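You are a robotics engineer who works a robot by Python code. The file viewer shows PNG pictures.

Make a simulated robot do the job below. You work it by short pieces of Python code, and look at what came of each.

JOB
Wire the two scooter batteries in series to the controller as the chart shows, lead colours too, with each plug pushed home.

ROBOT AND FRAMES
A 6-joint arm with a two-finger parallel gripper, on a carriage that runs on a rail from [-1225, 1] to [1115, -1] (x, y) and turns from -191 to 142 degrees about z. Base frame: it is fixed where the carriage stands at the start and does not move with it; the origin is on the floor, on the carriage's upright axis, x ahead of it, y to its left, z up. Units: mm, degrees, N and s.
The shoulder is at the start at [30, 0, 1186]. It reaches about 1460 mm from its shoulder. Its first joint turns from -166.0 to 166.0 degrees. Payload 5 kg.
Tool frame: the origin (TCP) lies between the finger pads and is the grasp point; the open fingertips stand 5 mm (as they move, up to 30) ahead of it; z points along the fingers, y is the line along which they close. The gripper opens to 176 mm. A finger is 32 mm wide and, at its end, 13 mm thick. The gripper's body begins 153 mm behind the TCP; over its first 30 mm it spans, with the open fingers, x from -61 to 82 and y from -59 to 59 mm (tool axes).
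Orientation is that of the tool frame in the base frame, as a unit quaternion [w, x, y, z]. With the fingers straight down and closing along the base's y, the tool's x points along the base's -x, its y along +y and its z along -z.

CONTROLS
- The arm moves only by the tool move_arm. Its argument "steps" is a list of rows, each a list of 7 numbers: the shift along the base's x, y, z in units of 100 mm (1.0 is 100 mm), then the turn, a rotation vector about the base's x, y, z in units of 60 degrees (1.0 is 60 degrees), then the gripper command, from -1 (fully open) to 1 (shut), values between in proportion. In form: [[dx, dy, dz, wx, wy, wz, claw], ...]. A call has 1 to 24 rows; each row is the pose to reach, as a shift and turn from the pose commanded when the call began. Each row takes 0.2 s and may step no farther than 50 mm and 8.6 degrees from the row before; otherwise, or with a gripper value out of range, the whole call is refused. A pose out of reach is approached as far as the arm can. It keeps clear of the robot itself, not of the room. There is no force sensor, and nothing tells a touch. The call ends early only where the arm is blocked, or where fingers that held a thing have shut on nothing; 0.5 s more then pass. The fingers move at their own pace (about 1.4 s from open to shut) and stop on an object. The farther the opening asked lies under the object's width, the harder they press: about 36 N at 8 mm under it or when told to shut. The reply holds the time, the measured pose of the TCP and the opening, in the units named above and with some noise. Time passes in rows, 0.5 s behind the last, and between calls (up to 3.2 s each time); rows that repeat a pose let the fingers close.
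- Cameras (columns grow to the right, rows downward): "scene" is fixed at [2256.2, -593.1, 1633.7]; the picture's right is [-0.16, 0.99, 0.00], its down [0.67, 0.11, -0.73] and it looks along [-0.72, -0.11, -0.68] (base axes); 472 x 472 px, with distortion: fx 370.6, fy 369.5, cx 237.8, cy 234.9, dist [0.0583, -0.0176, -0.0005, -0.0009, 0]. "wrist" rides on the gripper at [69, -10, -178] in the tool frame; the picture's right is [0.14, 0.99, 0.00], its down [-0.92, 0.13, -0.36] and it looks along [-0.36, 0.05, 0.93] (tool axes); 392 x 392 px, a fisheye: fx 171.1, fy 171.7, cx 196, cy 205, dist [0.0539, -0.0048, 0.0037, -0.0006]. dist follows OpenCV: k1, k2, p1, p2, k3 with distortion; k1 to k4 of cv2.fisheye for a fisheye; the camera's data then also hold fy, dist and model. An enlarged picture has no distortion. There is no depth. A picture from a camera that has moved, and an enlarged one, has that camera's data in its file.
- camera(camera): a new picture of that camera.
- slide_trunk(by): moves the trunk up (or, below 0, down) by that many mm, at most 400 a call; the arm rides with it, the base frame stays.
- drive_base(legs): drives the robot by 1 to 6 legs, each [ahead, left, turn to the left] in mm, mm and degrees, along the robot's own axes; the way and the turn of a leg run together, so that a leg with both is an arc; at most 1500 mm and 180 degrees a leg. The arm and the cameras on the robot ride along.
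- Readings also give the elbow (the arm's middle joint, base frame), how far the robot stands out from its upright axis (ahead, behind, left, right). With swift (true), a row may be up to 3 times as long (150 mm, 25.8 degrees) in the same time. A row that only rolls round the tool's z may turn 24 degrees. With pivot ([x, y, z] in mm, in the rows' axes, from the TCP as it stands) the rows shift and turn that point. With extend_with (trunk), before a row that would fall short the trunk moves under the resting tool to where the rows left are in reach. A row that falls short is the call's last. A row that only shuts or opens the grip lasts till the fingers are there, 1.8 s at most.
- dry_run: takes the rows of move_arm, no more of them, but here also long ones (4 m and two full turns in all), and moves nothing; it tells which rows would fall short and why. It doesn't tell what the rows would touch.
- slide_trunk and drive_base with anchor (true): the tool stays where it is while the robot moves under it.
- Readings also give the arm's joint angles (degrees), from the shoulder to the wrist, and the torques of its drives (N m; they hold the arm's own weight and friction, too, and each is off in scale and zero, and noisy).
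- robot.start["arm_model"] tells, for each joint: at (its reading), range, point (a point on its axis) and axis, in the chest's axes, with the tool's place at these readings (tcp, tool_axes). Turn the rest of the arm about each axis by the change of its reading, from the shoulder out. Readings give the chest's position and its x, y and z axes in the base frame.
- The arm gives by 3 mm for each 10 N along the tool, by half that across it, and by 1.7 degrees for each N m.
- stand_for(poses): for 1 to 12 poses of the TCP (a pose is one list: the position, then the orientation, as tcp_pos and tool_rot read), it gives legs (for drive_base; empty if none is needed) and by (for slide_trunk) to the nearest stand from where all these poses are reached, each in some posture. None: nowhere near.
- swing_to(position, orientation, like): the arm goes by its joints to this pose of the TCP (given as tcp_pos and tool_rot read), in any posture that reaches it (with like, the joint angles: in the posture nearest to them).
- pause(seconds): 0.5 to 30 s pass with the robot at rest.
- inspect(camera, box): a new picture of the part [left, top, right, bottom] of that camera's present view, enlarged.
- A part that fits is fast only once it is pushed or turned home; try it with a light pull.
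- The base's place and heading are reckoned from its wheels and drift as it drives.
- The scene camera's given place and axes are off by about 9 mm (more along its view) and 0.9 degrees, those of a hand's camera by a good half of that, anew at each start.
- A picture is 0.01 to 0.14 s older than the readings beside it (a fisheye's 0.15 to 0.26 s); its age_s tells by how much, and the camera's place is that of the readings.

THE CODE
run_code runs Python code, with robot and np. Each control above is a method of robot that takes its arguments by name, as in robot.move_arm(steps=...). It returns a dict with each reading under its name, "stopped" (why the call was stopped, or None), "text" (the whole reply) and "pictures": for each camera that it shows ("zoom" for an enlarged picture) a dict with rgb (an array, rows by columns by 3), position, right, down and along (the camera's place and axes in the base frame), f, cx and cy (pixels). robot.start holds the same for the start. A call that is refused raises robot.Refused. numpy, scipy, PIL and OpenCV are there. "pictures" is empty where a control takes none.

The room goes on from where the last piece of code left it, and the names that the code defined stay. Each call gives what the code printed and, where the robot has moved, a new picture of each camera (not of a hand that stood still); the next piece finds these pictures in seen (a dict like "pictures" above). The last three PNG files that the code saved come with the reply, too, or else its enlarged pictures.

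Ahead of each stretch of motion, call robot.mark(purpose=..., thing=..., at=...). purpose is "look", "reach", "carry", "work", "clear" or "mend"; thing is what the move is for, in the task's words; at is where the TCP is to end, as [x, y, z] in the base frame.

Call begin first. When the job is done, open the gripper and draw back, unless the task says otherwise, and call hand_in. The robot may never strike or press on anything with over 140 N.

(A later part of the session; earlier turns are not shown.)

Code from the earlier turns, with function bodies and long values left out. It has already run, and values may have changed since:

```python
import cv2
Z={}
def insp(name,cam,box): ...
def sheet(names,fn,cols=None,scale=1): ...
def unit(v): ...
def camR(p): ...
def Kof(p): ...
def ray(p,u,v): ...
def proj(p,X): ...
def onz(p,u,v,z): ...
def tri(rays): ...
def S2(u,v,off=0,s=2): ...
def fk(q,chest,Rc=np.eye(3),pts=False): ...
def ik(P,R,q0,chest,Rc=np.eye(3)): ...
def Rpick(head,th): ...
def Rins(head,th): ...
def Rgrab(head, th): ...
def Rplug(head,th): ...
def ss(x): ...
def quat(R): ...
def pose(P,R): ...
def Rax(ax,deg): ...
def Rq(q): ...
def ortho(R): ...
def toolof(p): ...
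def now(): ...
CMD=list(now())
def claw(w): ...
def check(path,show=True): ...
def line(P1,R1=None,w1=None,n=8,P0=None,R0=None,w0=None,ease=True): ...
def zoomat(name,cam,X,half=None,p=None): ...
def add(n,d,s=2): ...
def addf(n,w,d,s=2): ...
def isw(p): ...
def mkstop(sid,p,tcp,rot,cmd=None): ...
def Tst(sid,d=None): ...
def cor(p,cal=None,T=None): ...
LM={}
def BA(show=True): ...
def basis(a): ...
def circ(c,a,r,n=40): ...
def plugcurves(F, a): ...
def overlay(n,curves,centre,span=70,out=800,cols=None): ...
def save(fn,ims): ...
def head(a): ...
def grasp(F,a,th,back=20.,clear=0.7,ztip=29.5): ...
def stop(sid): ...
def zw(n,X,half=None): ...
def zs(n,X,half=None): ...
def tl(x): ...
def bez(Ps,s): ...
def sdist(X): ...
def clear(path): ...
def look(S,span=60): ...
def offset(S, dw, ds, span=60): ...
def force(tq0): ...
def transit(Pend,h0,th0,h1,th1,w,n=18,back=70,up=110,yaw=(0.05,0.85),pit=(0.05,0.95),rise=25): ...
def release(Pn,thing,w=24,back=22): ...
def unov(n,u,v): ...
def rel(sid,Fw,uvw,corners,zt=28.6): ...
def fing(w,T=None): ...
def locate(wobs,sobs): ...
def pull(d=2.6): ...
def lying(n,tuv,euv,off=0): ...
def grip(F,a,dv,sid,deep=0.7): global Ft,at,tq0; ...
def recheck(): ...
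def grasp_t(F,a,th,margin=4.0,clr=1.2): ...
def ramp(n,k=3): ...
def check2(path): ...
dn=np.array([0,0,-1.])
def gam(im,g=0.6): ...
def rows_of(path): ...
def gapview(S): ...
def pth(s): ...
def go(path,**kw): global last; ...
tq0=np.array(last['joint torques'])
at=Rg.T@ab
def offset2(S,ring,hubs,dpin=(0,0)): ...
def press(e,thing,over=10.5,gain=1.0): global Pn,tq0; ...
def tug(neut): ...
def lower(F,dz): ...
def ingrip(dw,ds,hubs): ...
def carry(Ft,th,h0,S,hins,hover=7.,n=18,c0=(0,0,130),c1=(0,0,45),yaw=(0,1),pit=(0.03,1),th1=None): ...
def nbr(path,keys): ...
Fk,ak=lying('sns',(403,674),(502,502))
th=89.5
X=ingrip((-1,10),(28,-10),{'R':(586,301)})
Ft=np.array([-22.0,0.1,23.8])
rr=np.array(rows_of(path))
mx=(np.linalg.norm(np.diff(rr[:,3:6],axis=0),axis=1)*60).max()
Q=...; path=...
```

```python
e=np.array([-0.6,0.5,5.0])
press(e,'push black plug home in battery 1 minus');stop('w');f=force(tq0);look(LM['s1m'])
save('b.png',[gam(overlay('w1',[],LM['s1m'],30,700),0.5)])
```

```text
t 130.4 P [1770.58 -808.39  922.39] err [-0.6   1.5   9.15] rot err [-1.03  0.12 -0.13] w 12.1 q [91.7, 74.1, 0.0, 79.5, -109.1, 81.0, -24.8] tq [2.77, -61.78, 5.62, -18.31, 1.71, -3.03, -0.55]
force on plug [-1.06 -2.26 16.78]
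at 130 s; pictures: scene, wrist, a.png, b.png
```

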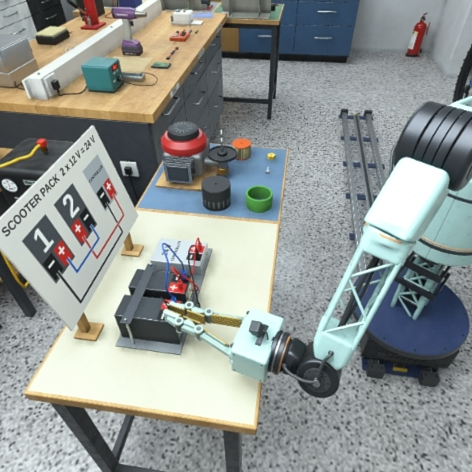

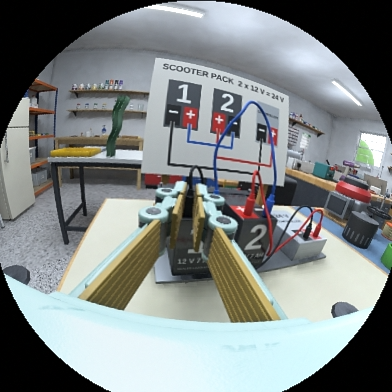

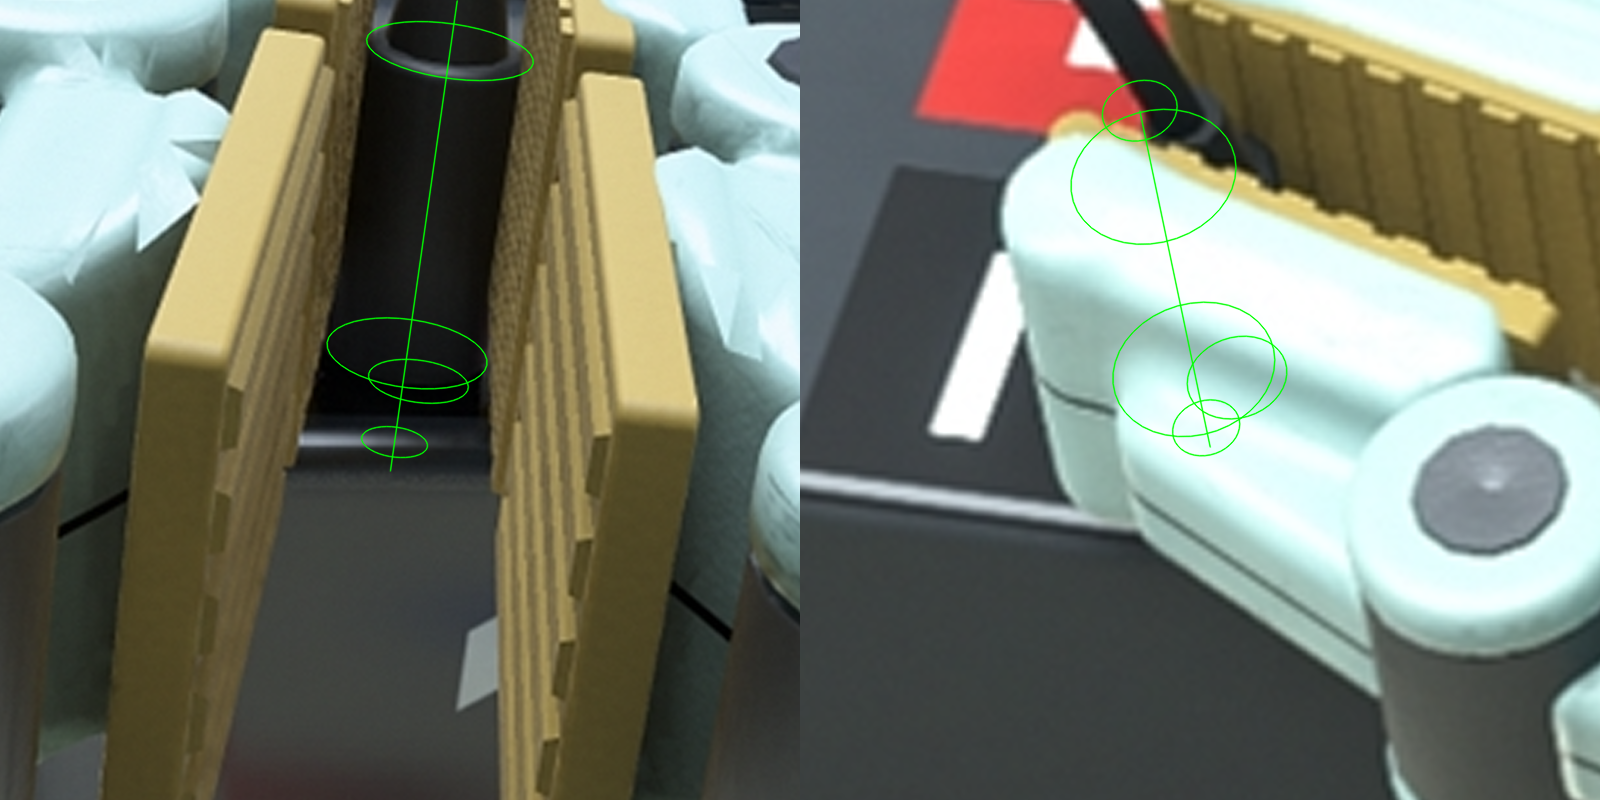

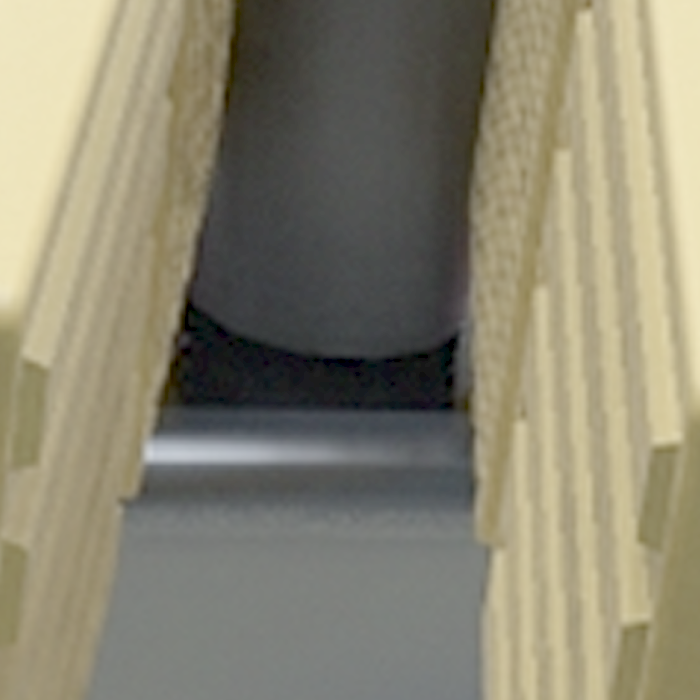

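```python
neut=-0.8;tug(neut);stop('x');f=force(tq0);look(LM['s1m'])
save('a.png',[gam(overlay(n,[],LM['s1m'],30,700),0.5) for n in ('w1','x1')])
```

```text
t 131.6 P [1771.25 -809.25  922.35] err [ 0.06  0.63 -0.5 ] rot err [ 0.2   0.01 -0.05] w 12.1 q [91.8, 73.4, 0.0, 80.1, -108.7, 79.9, -25.1] tq [4.58, -82.16, 5.6, -30.5, -1.01, 2.25, -0.42]
force on plug [-1.17  2.71 -0.16]
at 132 s; pictures: scene, wrist, b.png, a.png
```

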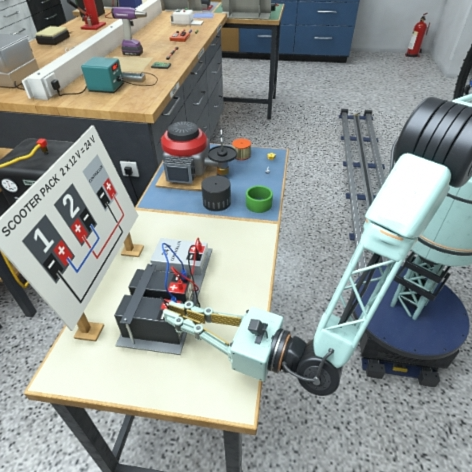

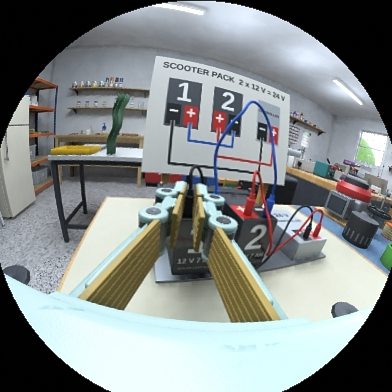

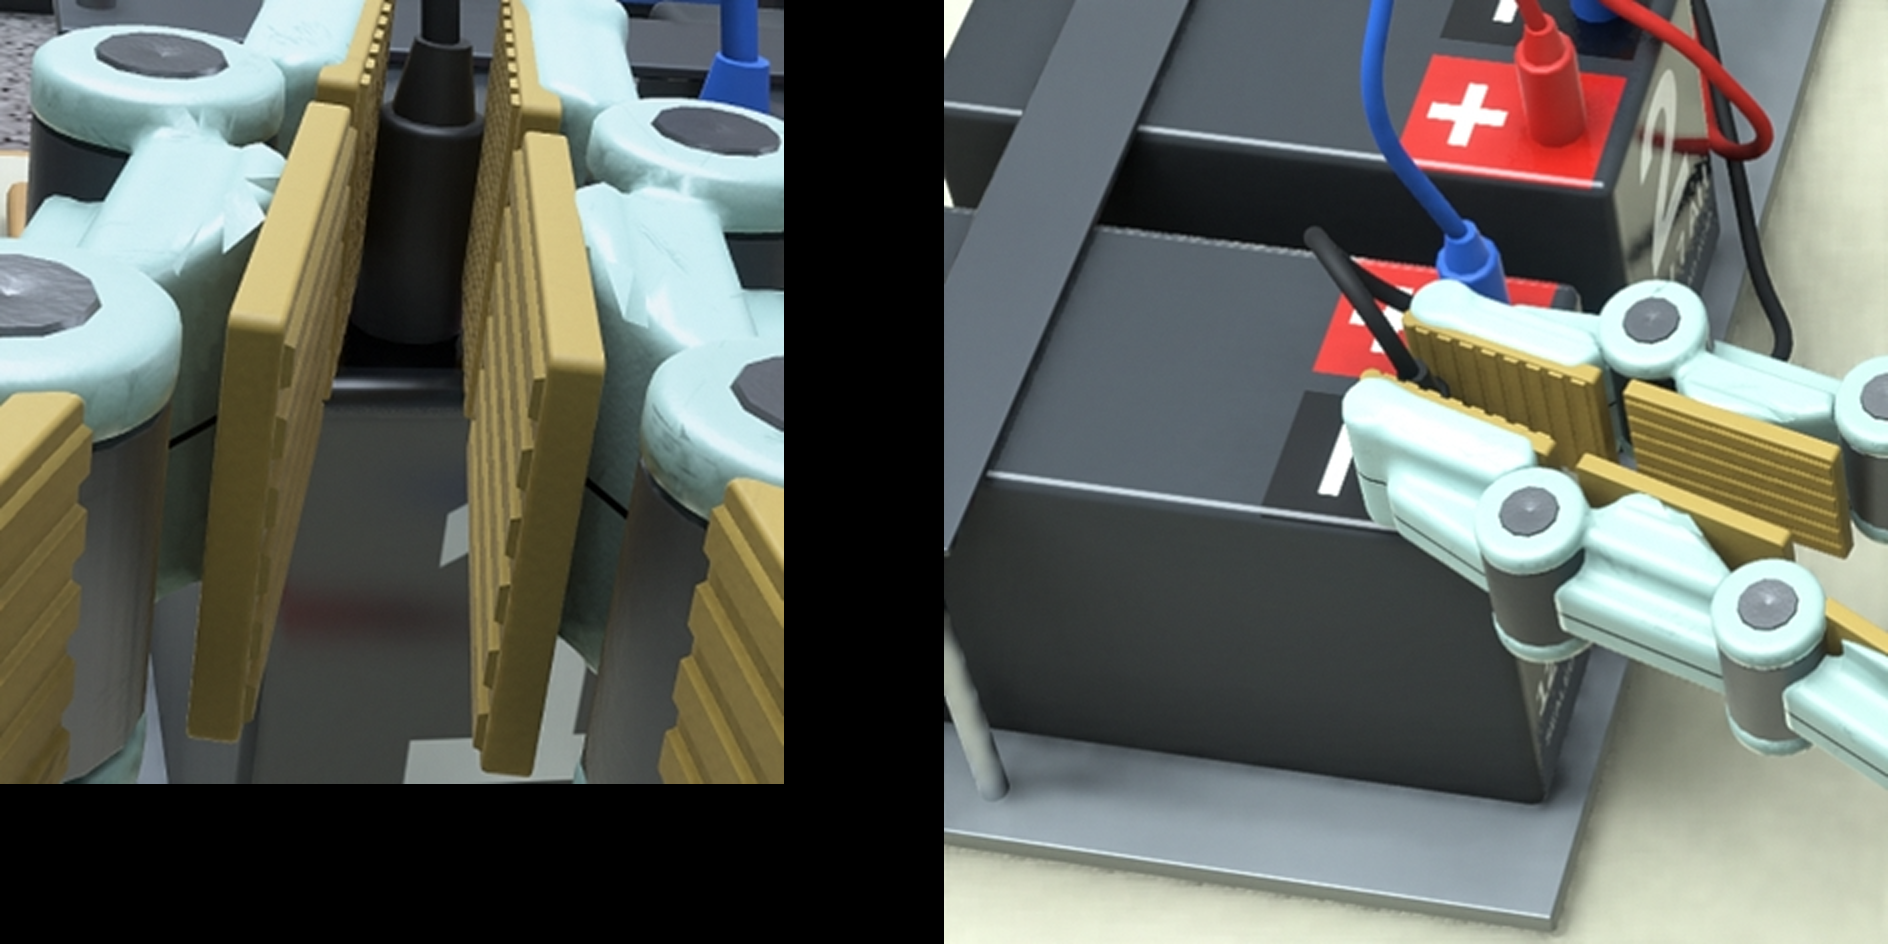

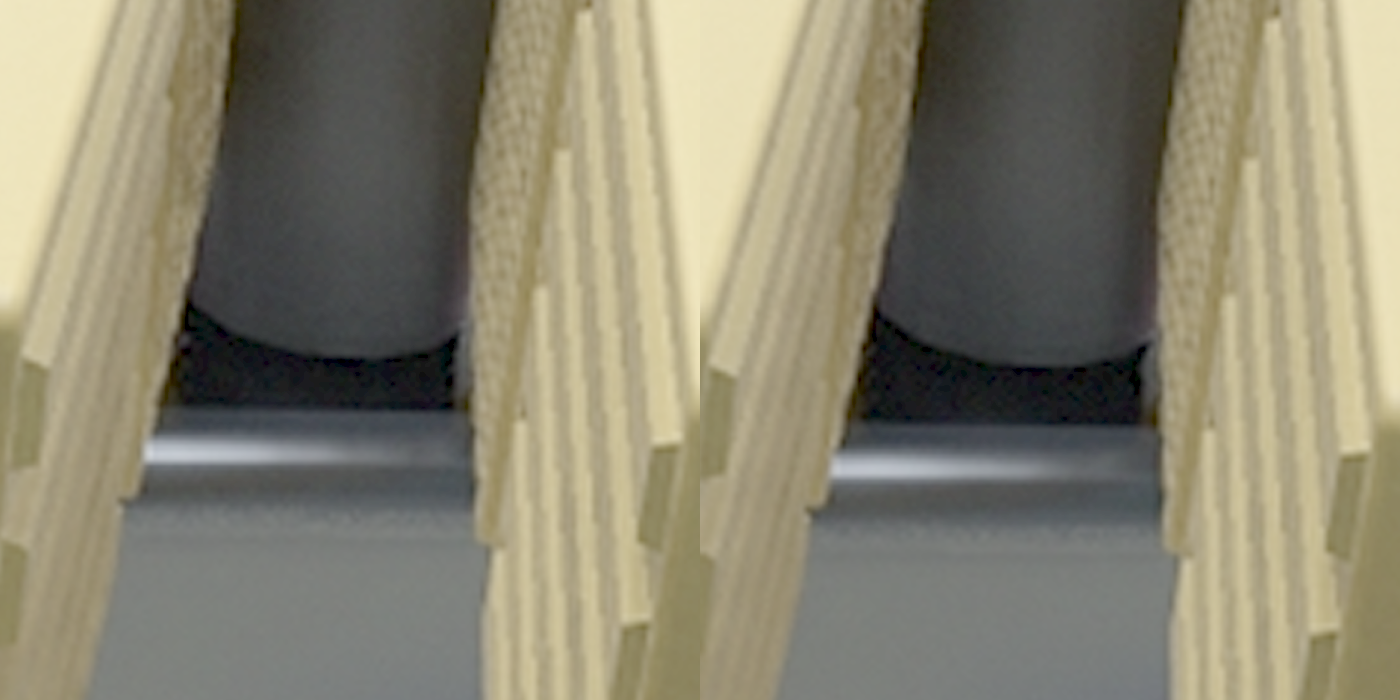

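```python
print(CMD, Pn)
print({k:np.round(v,1) for k,v in LM.items()})
import dis
dis.dis(release)
```

```text
[array([1771.19, -809.88,  922.85]), array([[-0.  , -0.97, -0.24],
       [-0.01,  0.24, -0.97],
       [ 1.  , -0.  , -0.01]])] [1771.19 -809.88  923.75]
{'T1': array([1936.6, -609.2,  797. ]), 'bf': array([1474.2, -664.1,  805.8]), 'bf_e': array([1512.3, -666.4,  805.5]), 'bn': array([1834.1, -689.8,  805.6]), 'cm': array([1516. , -829.1,  849.3]), 'cp': array([1482.2, -829.2,  849.2]), 'kf': array([1326.3, -769.9,  805.7]), 'kf_e': array([1364.6, -769.3,  805.1]), 'kn': array([1843.7, -766.2,  805.7]), 'm1': array([1764.2, -847.9,  899.1]), 'm2': array([1642.5, -848.1,  899.2]), 'mc': array([1516. , -848.8,  849. ]), 'p1': array([1730.1, -848. ,  899.1]), 'p2': array([1676.5, -848. ,  899.3]), 'pc': array([1482.1, -848.8,  848.9]), 'rf': array([1317.2, -829.4,  805.7]), 'rf_e': array([1355.3, -826.3,  805.1]), 'rn': array([1772.9, -703.7,  805.6]), 's1m': array([1764.1, -828.5,  899.4]), 's1p': array([1730.4, -828.2,  899.5]), 's2m': array([1642.7, -828.6,  899.4]), 's2p': array([1676.4, -828.6,  899.5])}
  2           RESUME                   0

  3           LOAD_GLOBAL              0 (CMD)
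              LOAD_CONST               1 (1)
              BINARY_SUBSCR
              STORE_FAST               4 (R)
              LOAD_GLOBAL              3 (unit + NULL)
              LOAD_FAST                4 (R)
              LOAD_CONST               0 (None)
              LOAD_CONST               0 (None)
              BUILD_SLICE              2
              LOAD_CONST               2 (2)
              BUILD_TUPLE              2
              BINARY_SUBSCR
              BUILD_LIST               0
              LOAD_CONST               3 ((1, 1, 0))
              LIST_EXTEND              1
              BINARY_OP                5 (*)
              CALL                     1
              UNARY_NEGATIVE
              STORE_FAST_LOAD_FAST    80 (d, Pn)
              LOAD_FAST_LOAD_FAST     83 (d, back)
              BINARY_OP                5 (*)
              BINARY_OP                0 (+)
              BUILD_LIST               0
              LOAD_CONST               4 ((0, 0, 6))
              LIST_EXTEND              1
              BINARY_OP                0 (+)
              STORE_FAST               6 (Pe)

  4           LOAD_GLOBAL              4 (robot)
              LOAD_ATTR                7 (mark + NULL|self)
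              LOAD_CONST               5 ('clear')
              LOAD_FAST_LOAD_FAST     22 (thing, Pe)
              LOAD_ATTR                9 (tolist + NULL|self)
              CALL                     0
              LOAD_CONST               6 (('purpose', 'thing', 'at'))
              CALL_KW                  3
              POP_TOP

  5           LOAD_GLOBAL             11 (go + NULL)
              LOAD_FAST_LOAD_FAST      4 (Pn, R)
              LOAD_CONST               7 (0)
              BUILD_TUPLE              3
              LOAD_FAST_LOAD_FAST      4 (Pn, R)
              LOAD_FAST                2 (w)
              BUILD_TUPLE              3
              LOAD_FAST_LOAD_FAST      5 (Pn, d)
              LOAD_FAST                3 (back)
              BINARY_OP                5 (*)
              LOAD_CONST               8 (0.4)
              BINARY_OP                5 (*)
              BINARY_OP                0 (+)
              BUILD_LIST               0
              LOAD_CONST               9 ((0, 0, 2))
              LIST_EXTEND              1
              BINARY_OP                0 (+)
              LOAD_FAST_LOAD_FAST     66 (R, w)
              BUILD_TUPLE              3
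              LOAD_FAST_LOAD_FAST    100 (Pe, R)
              LOAD_FAST                2 (w)
              BUILD_TUPLE              3
              BUILD_LIST               4
              CALL                     1
              POP_TOP
              RETURN_CONST             0 (None)
at 132 s; pictures: none, as the robot has not moved
```

```python
release(Pn+[0,0.3,-1.9],'black lead plug in battery 1 minus',w=19,back=30)
stop('y'); save('a.png',[gapview(LM['s1m'])])
```

```text
t 133.4 P [1777.27 -780.74  926.22] err [-1.18 -0.27 -1.63] rot err [ 0.2  -0.   -0.05] w 18.8 q [90.0, 72.6, 0.0, 82.0, -107.2, 80.9, -24.2] tq [4.37, -79.25, 5.98, -27.19, -0.08, 2.42, -0.56]
at 133 s; pictures: scene, wrist, a.png
```

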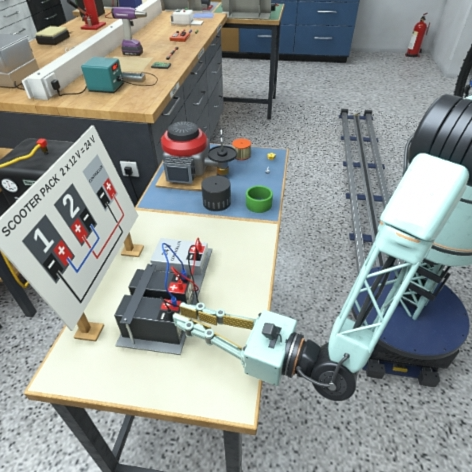

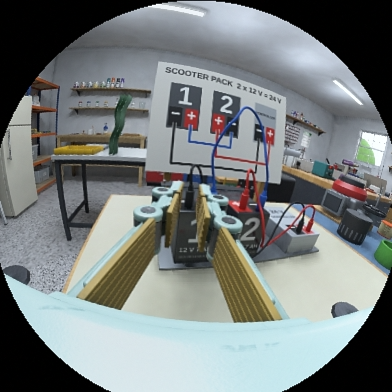

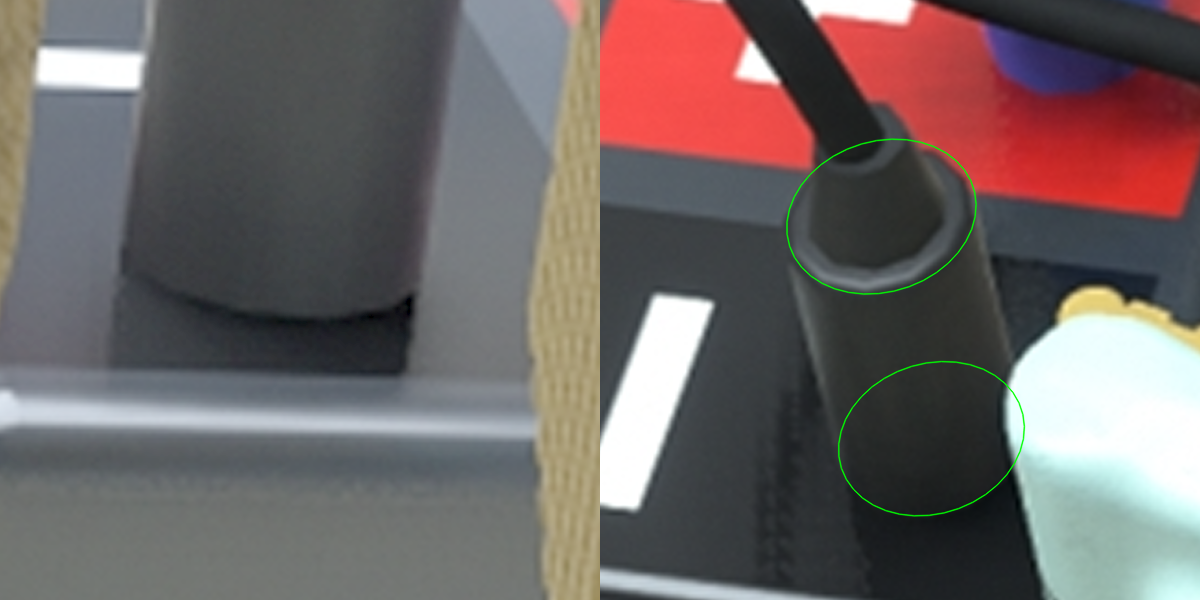

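```python
print([k for k in Z if k[0] in 'wxy'])
from PIL import Image
r=robot.inspect(camera='scene',box=[140,270,230,360]); Image.fromarray(r['pictures']['zoom']['rgb']).resize((900,900)).save('b.png')
r=robot.inspect(camera='wrist',box=[140,140,290,290]); Image.fromarray(r['pictures']['zoom']['rgb']).resize((900,900)).save('c.png')
```

```text
['w_l', 'w_f1', 'w_f2', 'w_all', 'white', 'w1', 'w', 'ws', 'x', 'x1', 'xs', 'y', 'y1', 'ys']
at 133 s; pictures: b.png, c.png
```

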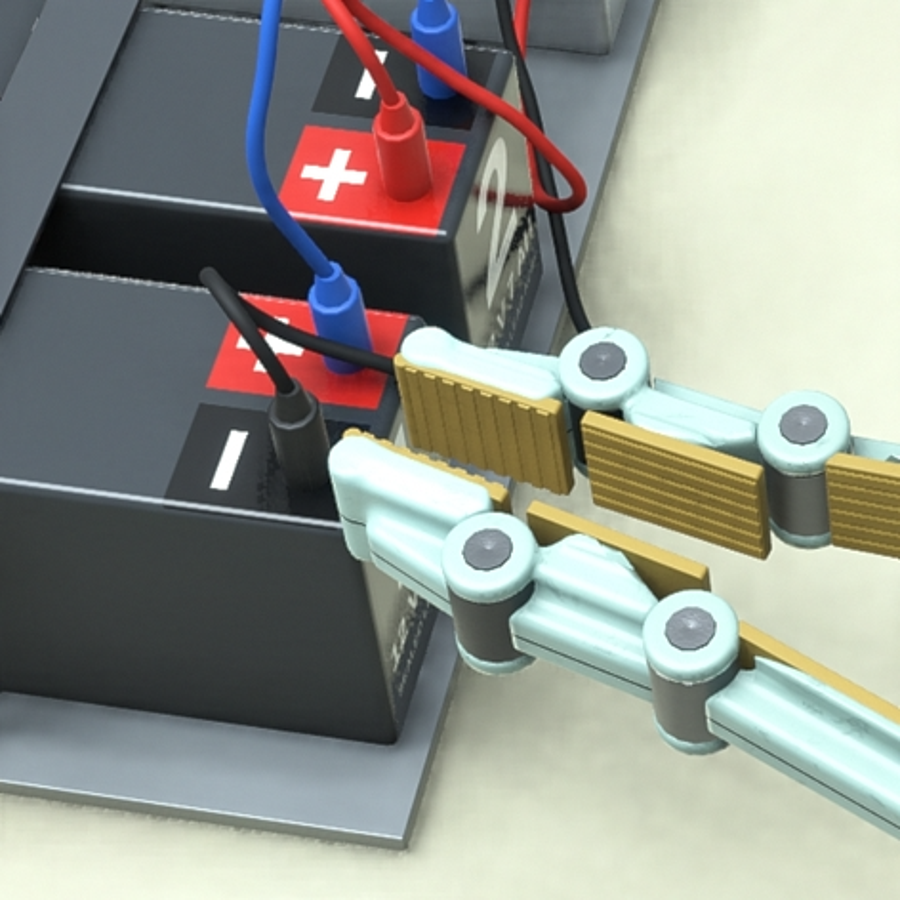

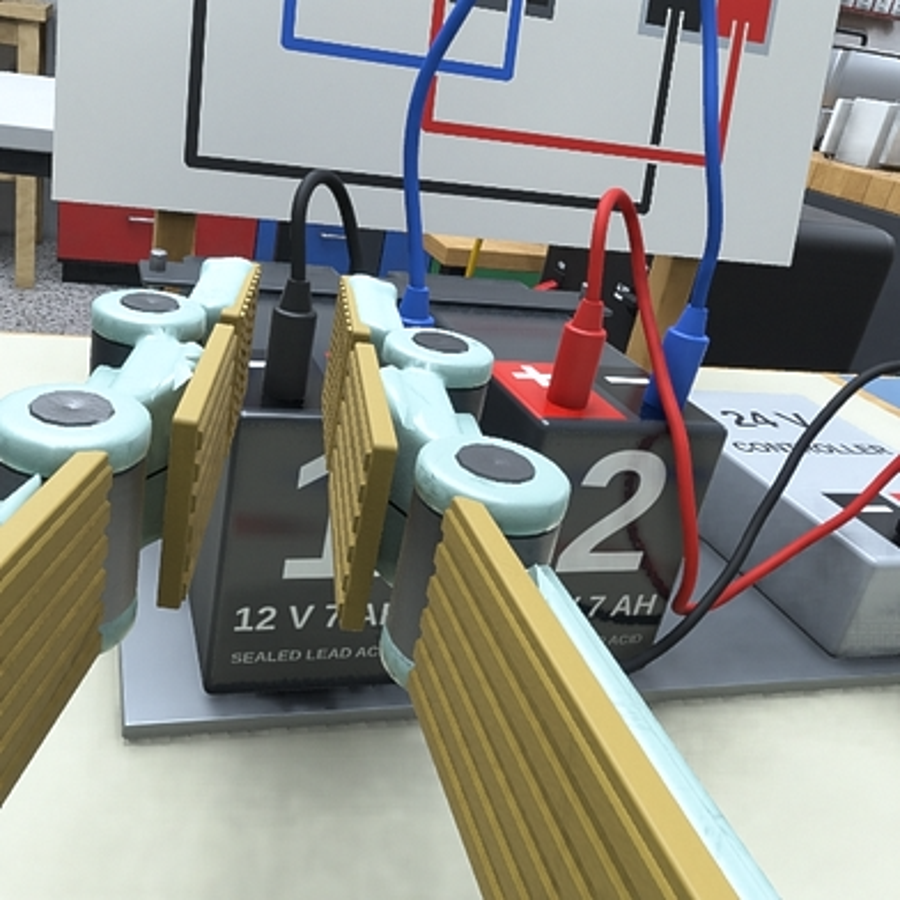

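```python
S=LM['s1m']
ims=[gam(overlay(n,plugcurves(S,dn)[:2],S+[0,0,15],38,600),0.6) for n in ('ws','xs','ys')]
save('a.png',ims)
ims=[]
for k in ('s1p','s2p','s2m'):
    n=zs(k,LM[k],24); ims.append(gam(overlay(n,plugcurves(LM[k],dn)[:2],LM[k]+[0,0,15],38,600),0.8))
save('b.png',ims)
ims=[gam(overlay(n,[],S,24,600),0.5) for n in ('w1','x1','y1')]
save('c.png',ims)
```

```text
at 133 s; pictures: a.png, b.png, c.png
```

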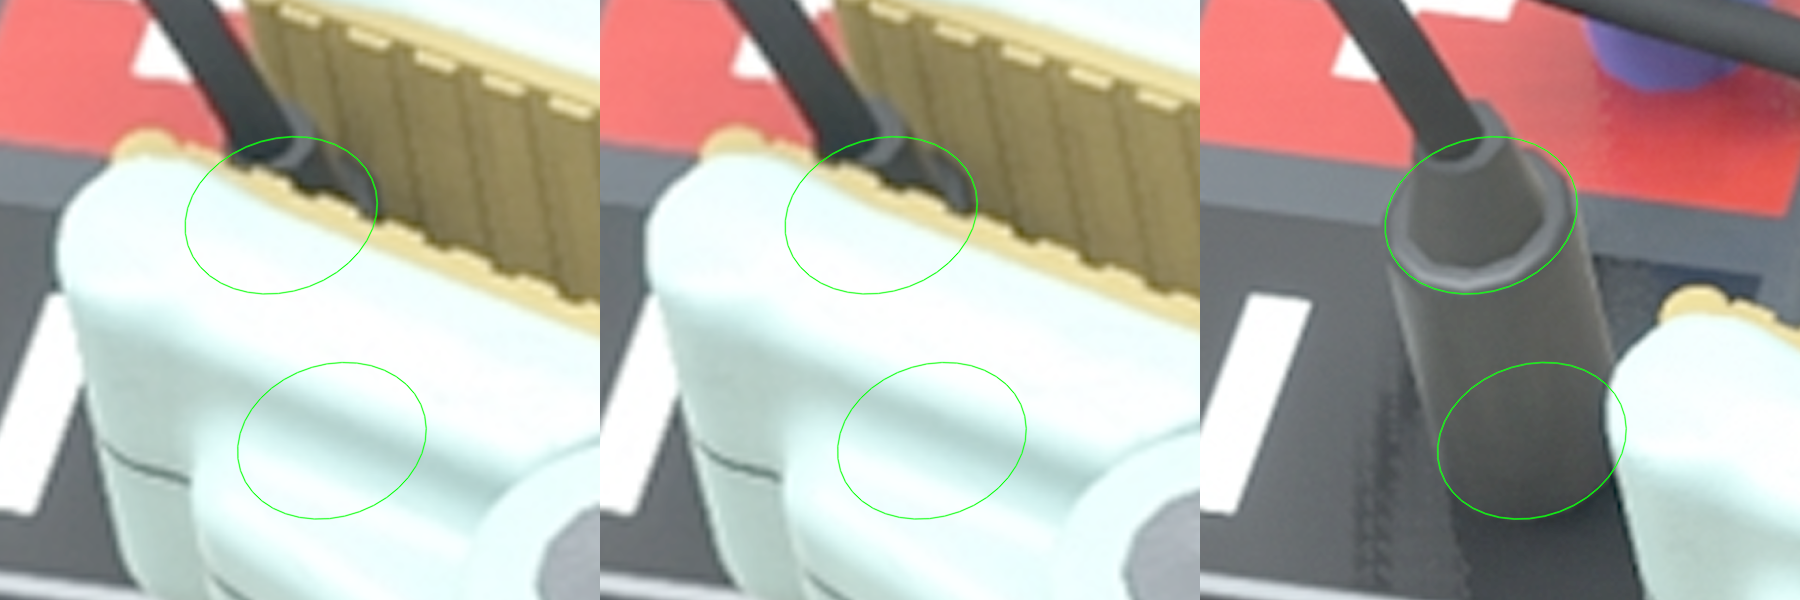

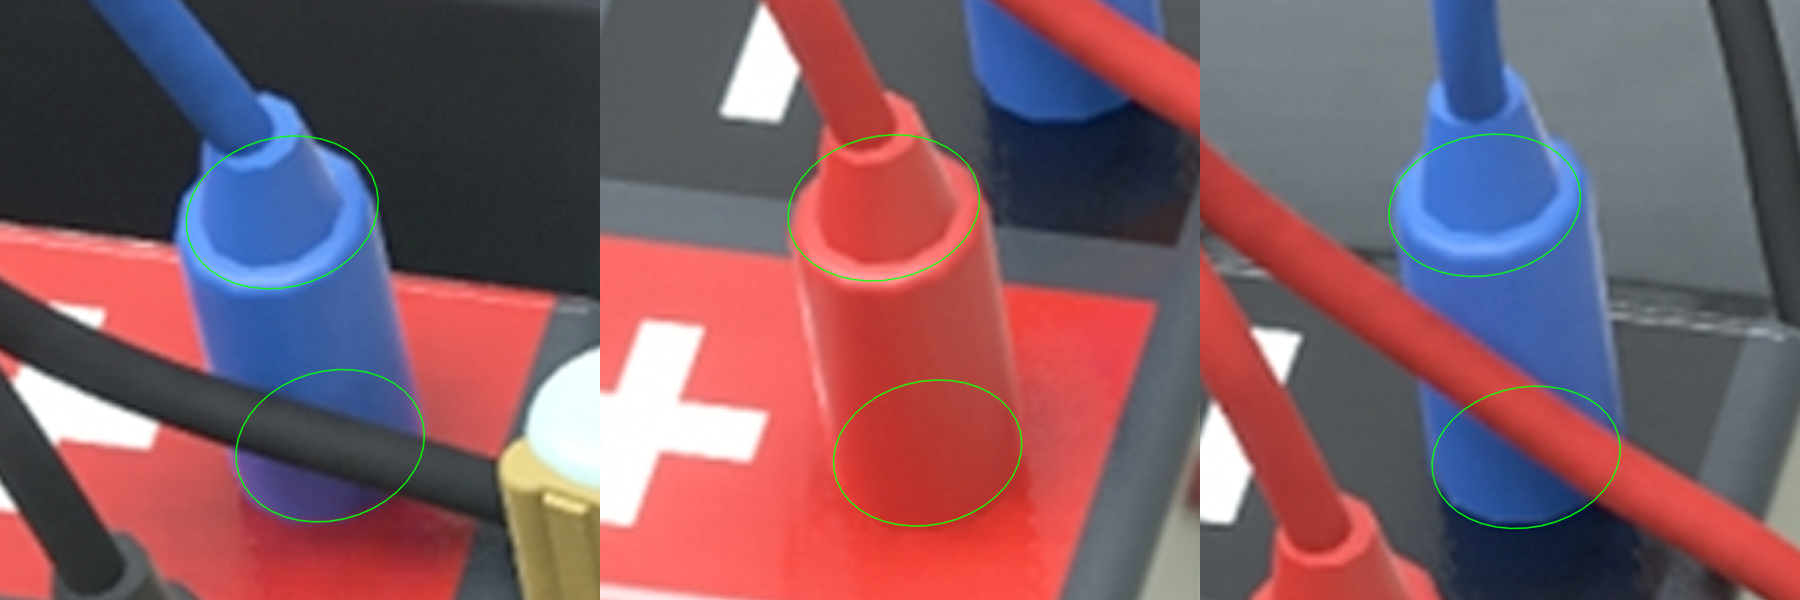

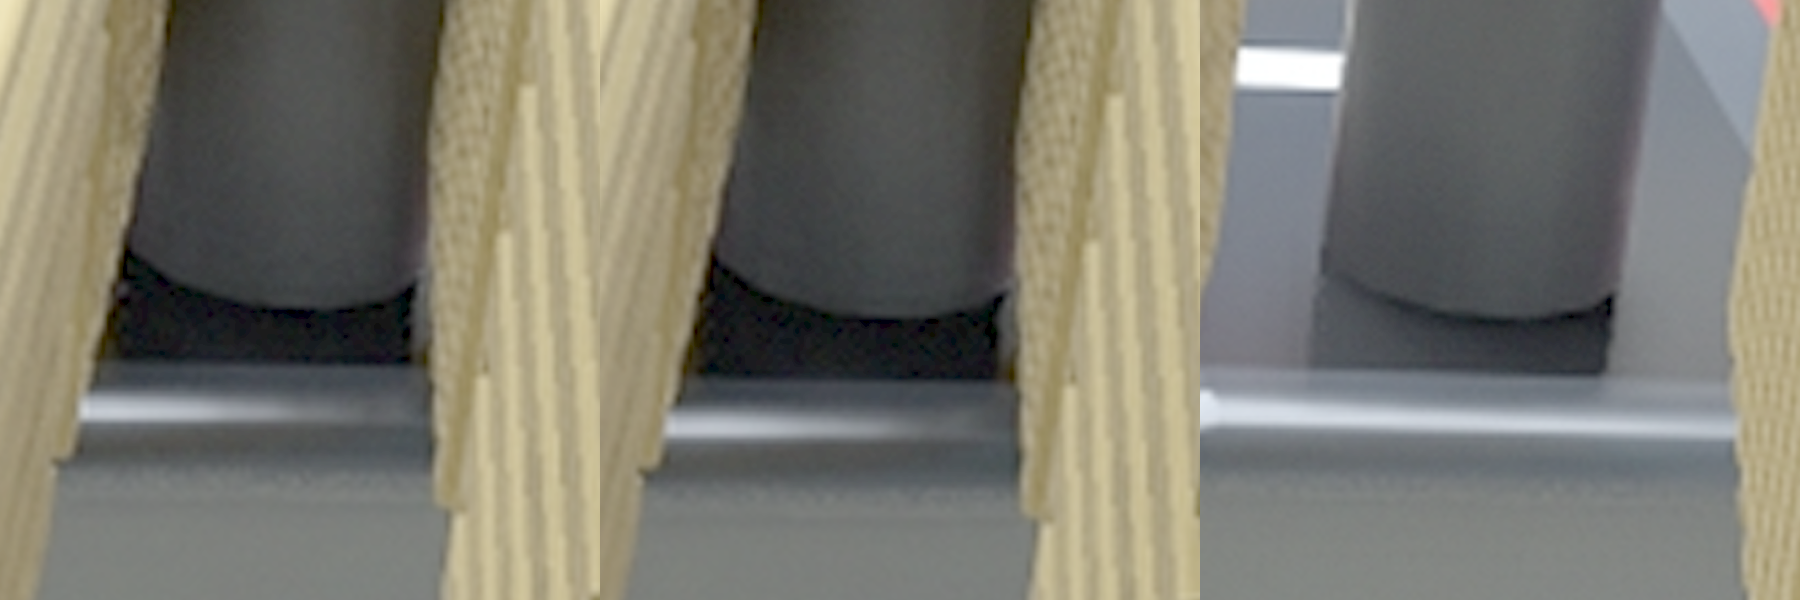

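```python
S=LM['s2m']
c=[]
for n,z in Z.items():
    try:
        if np.linalg.norm(np.array(z['position'])-[2256.2,-593.1,1633.7])<20:
            p=cor(z);q=proj(p,S+[0,0,15])[0];h,w_=z['rgb'].shape[:2]
            if 20<q[0]<w_-20 and 20<q[1]<h-20 and z['f']>1200: c.append((n,round(z['f'])))
    except Exception as e: pass
print(c)
ims=[]
for k in ('s2p','s2m','cm','cp'):
    n=zw('w'+k,LM[k]+[0,0,10],half=20); ims.append(gam(overlay(n,plugcurves(LM[k],dn)[:2],LM[k]+[0,0,12],50,480),0.7))
save('b.png',ims)
```

```text
[('bat', 2246), ('ctl', 2239), ('Fs', 2241), ('Gs', 2241), ('Hs', 2241), ('Is', 2241), ('Js', 2241), ('Ks', 2241), ('Kf', 2239), ('Ls', 2241), ('Rs', 2239), ('Ss', 2239), ('Ts', 2239), ('Us', 2239), ('Xs', 2239), ('Ys', 2237), ('Zs', 2237), ('Zbs', 2246), ('as', 2237), ('ds', 2239), ('js', 2246), ('jS', 2246), ('ks', 2248), ('ls', 2248), ('oar', 1747), ('ps', 2244), ('pS', 2244), ('pt', 2914), ('qs', 2244), ('rs', 2244), ('ss', 3644), ('sb', 2241), ('tb', 2241), ('ys2p', 3644), ('ys2m', 3644)]
at 133 s; pictures: b.png
```

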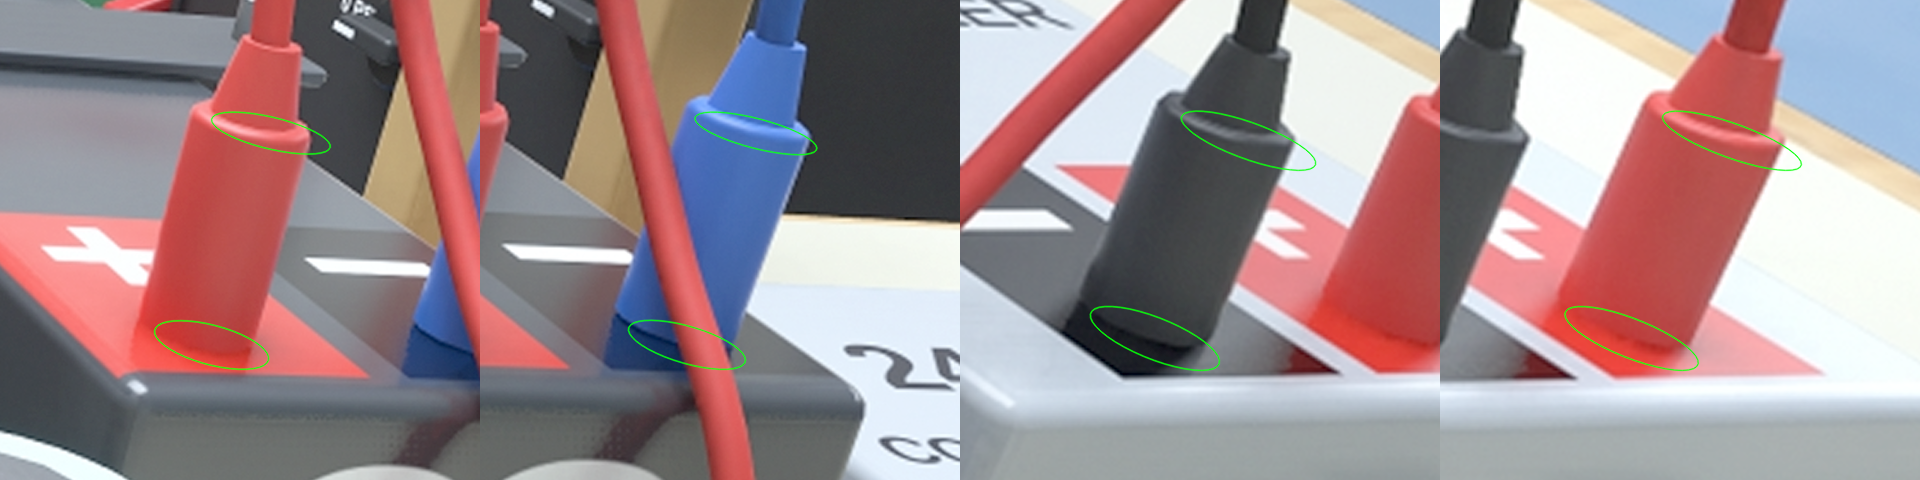

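```python
S=LM['s2m']
names=['Js','Ks','Ls','Zbs','js','ls','ps','ss','tb','ys2m']
ims=[]
for n in names:
    im=gam(overlay(n,plugcurves(S,dn)[:2],S+[0,0,15],38,380),0.8).copy();cv2.putText(im,n,(5,25),0,0.9,(255,255,0),2);ims.append(im)
Image.fromarray(np.vstack([np.hstack(ims[:5]),np.hstack(ims[5:])])).save('a.png')
save('b.png',[gam(overlay('yw'+k,[],LM[k]+[0,0,2],24,600),0.6) for k in ('s2p','s2m','cp')])
```

```text
at 133 s; pictures: a.png, b.png
```

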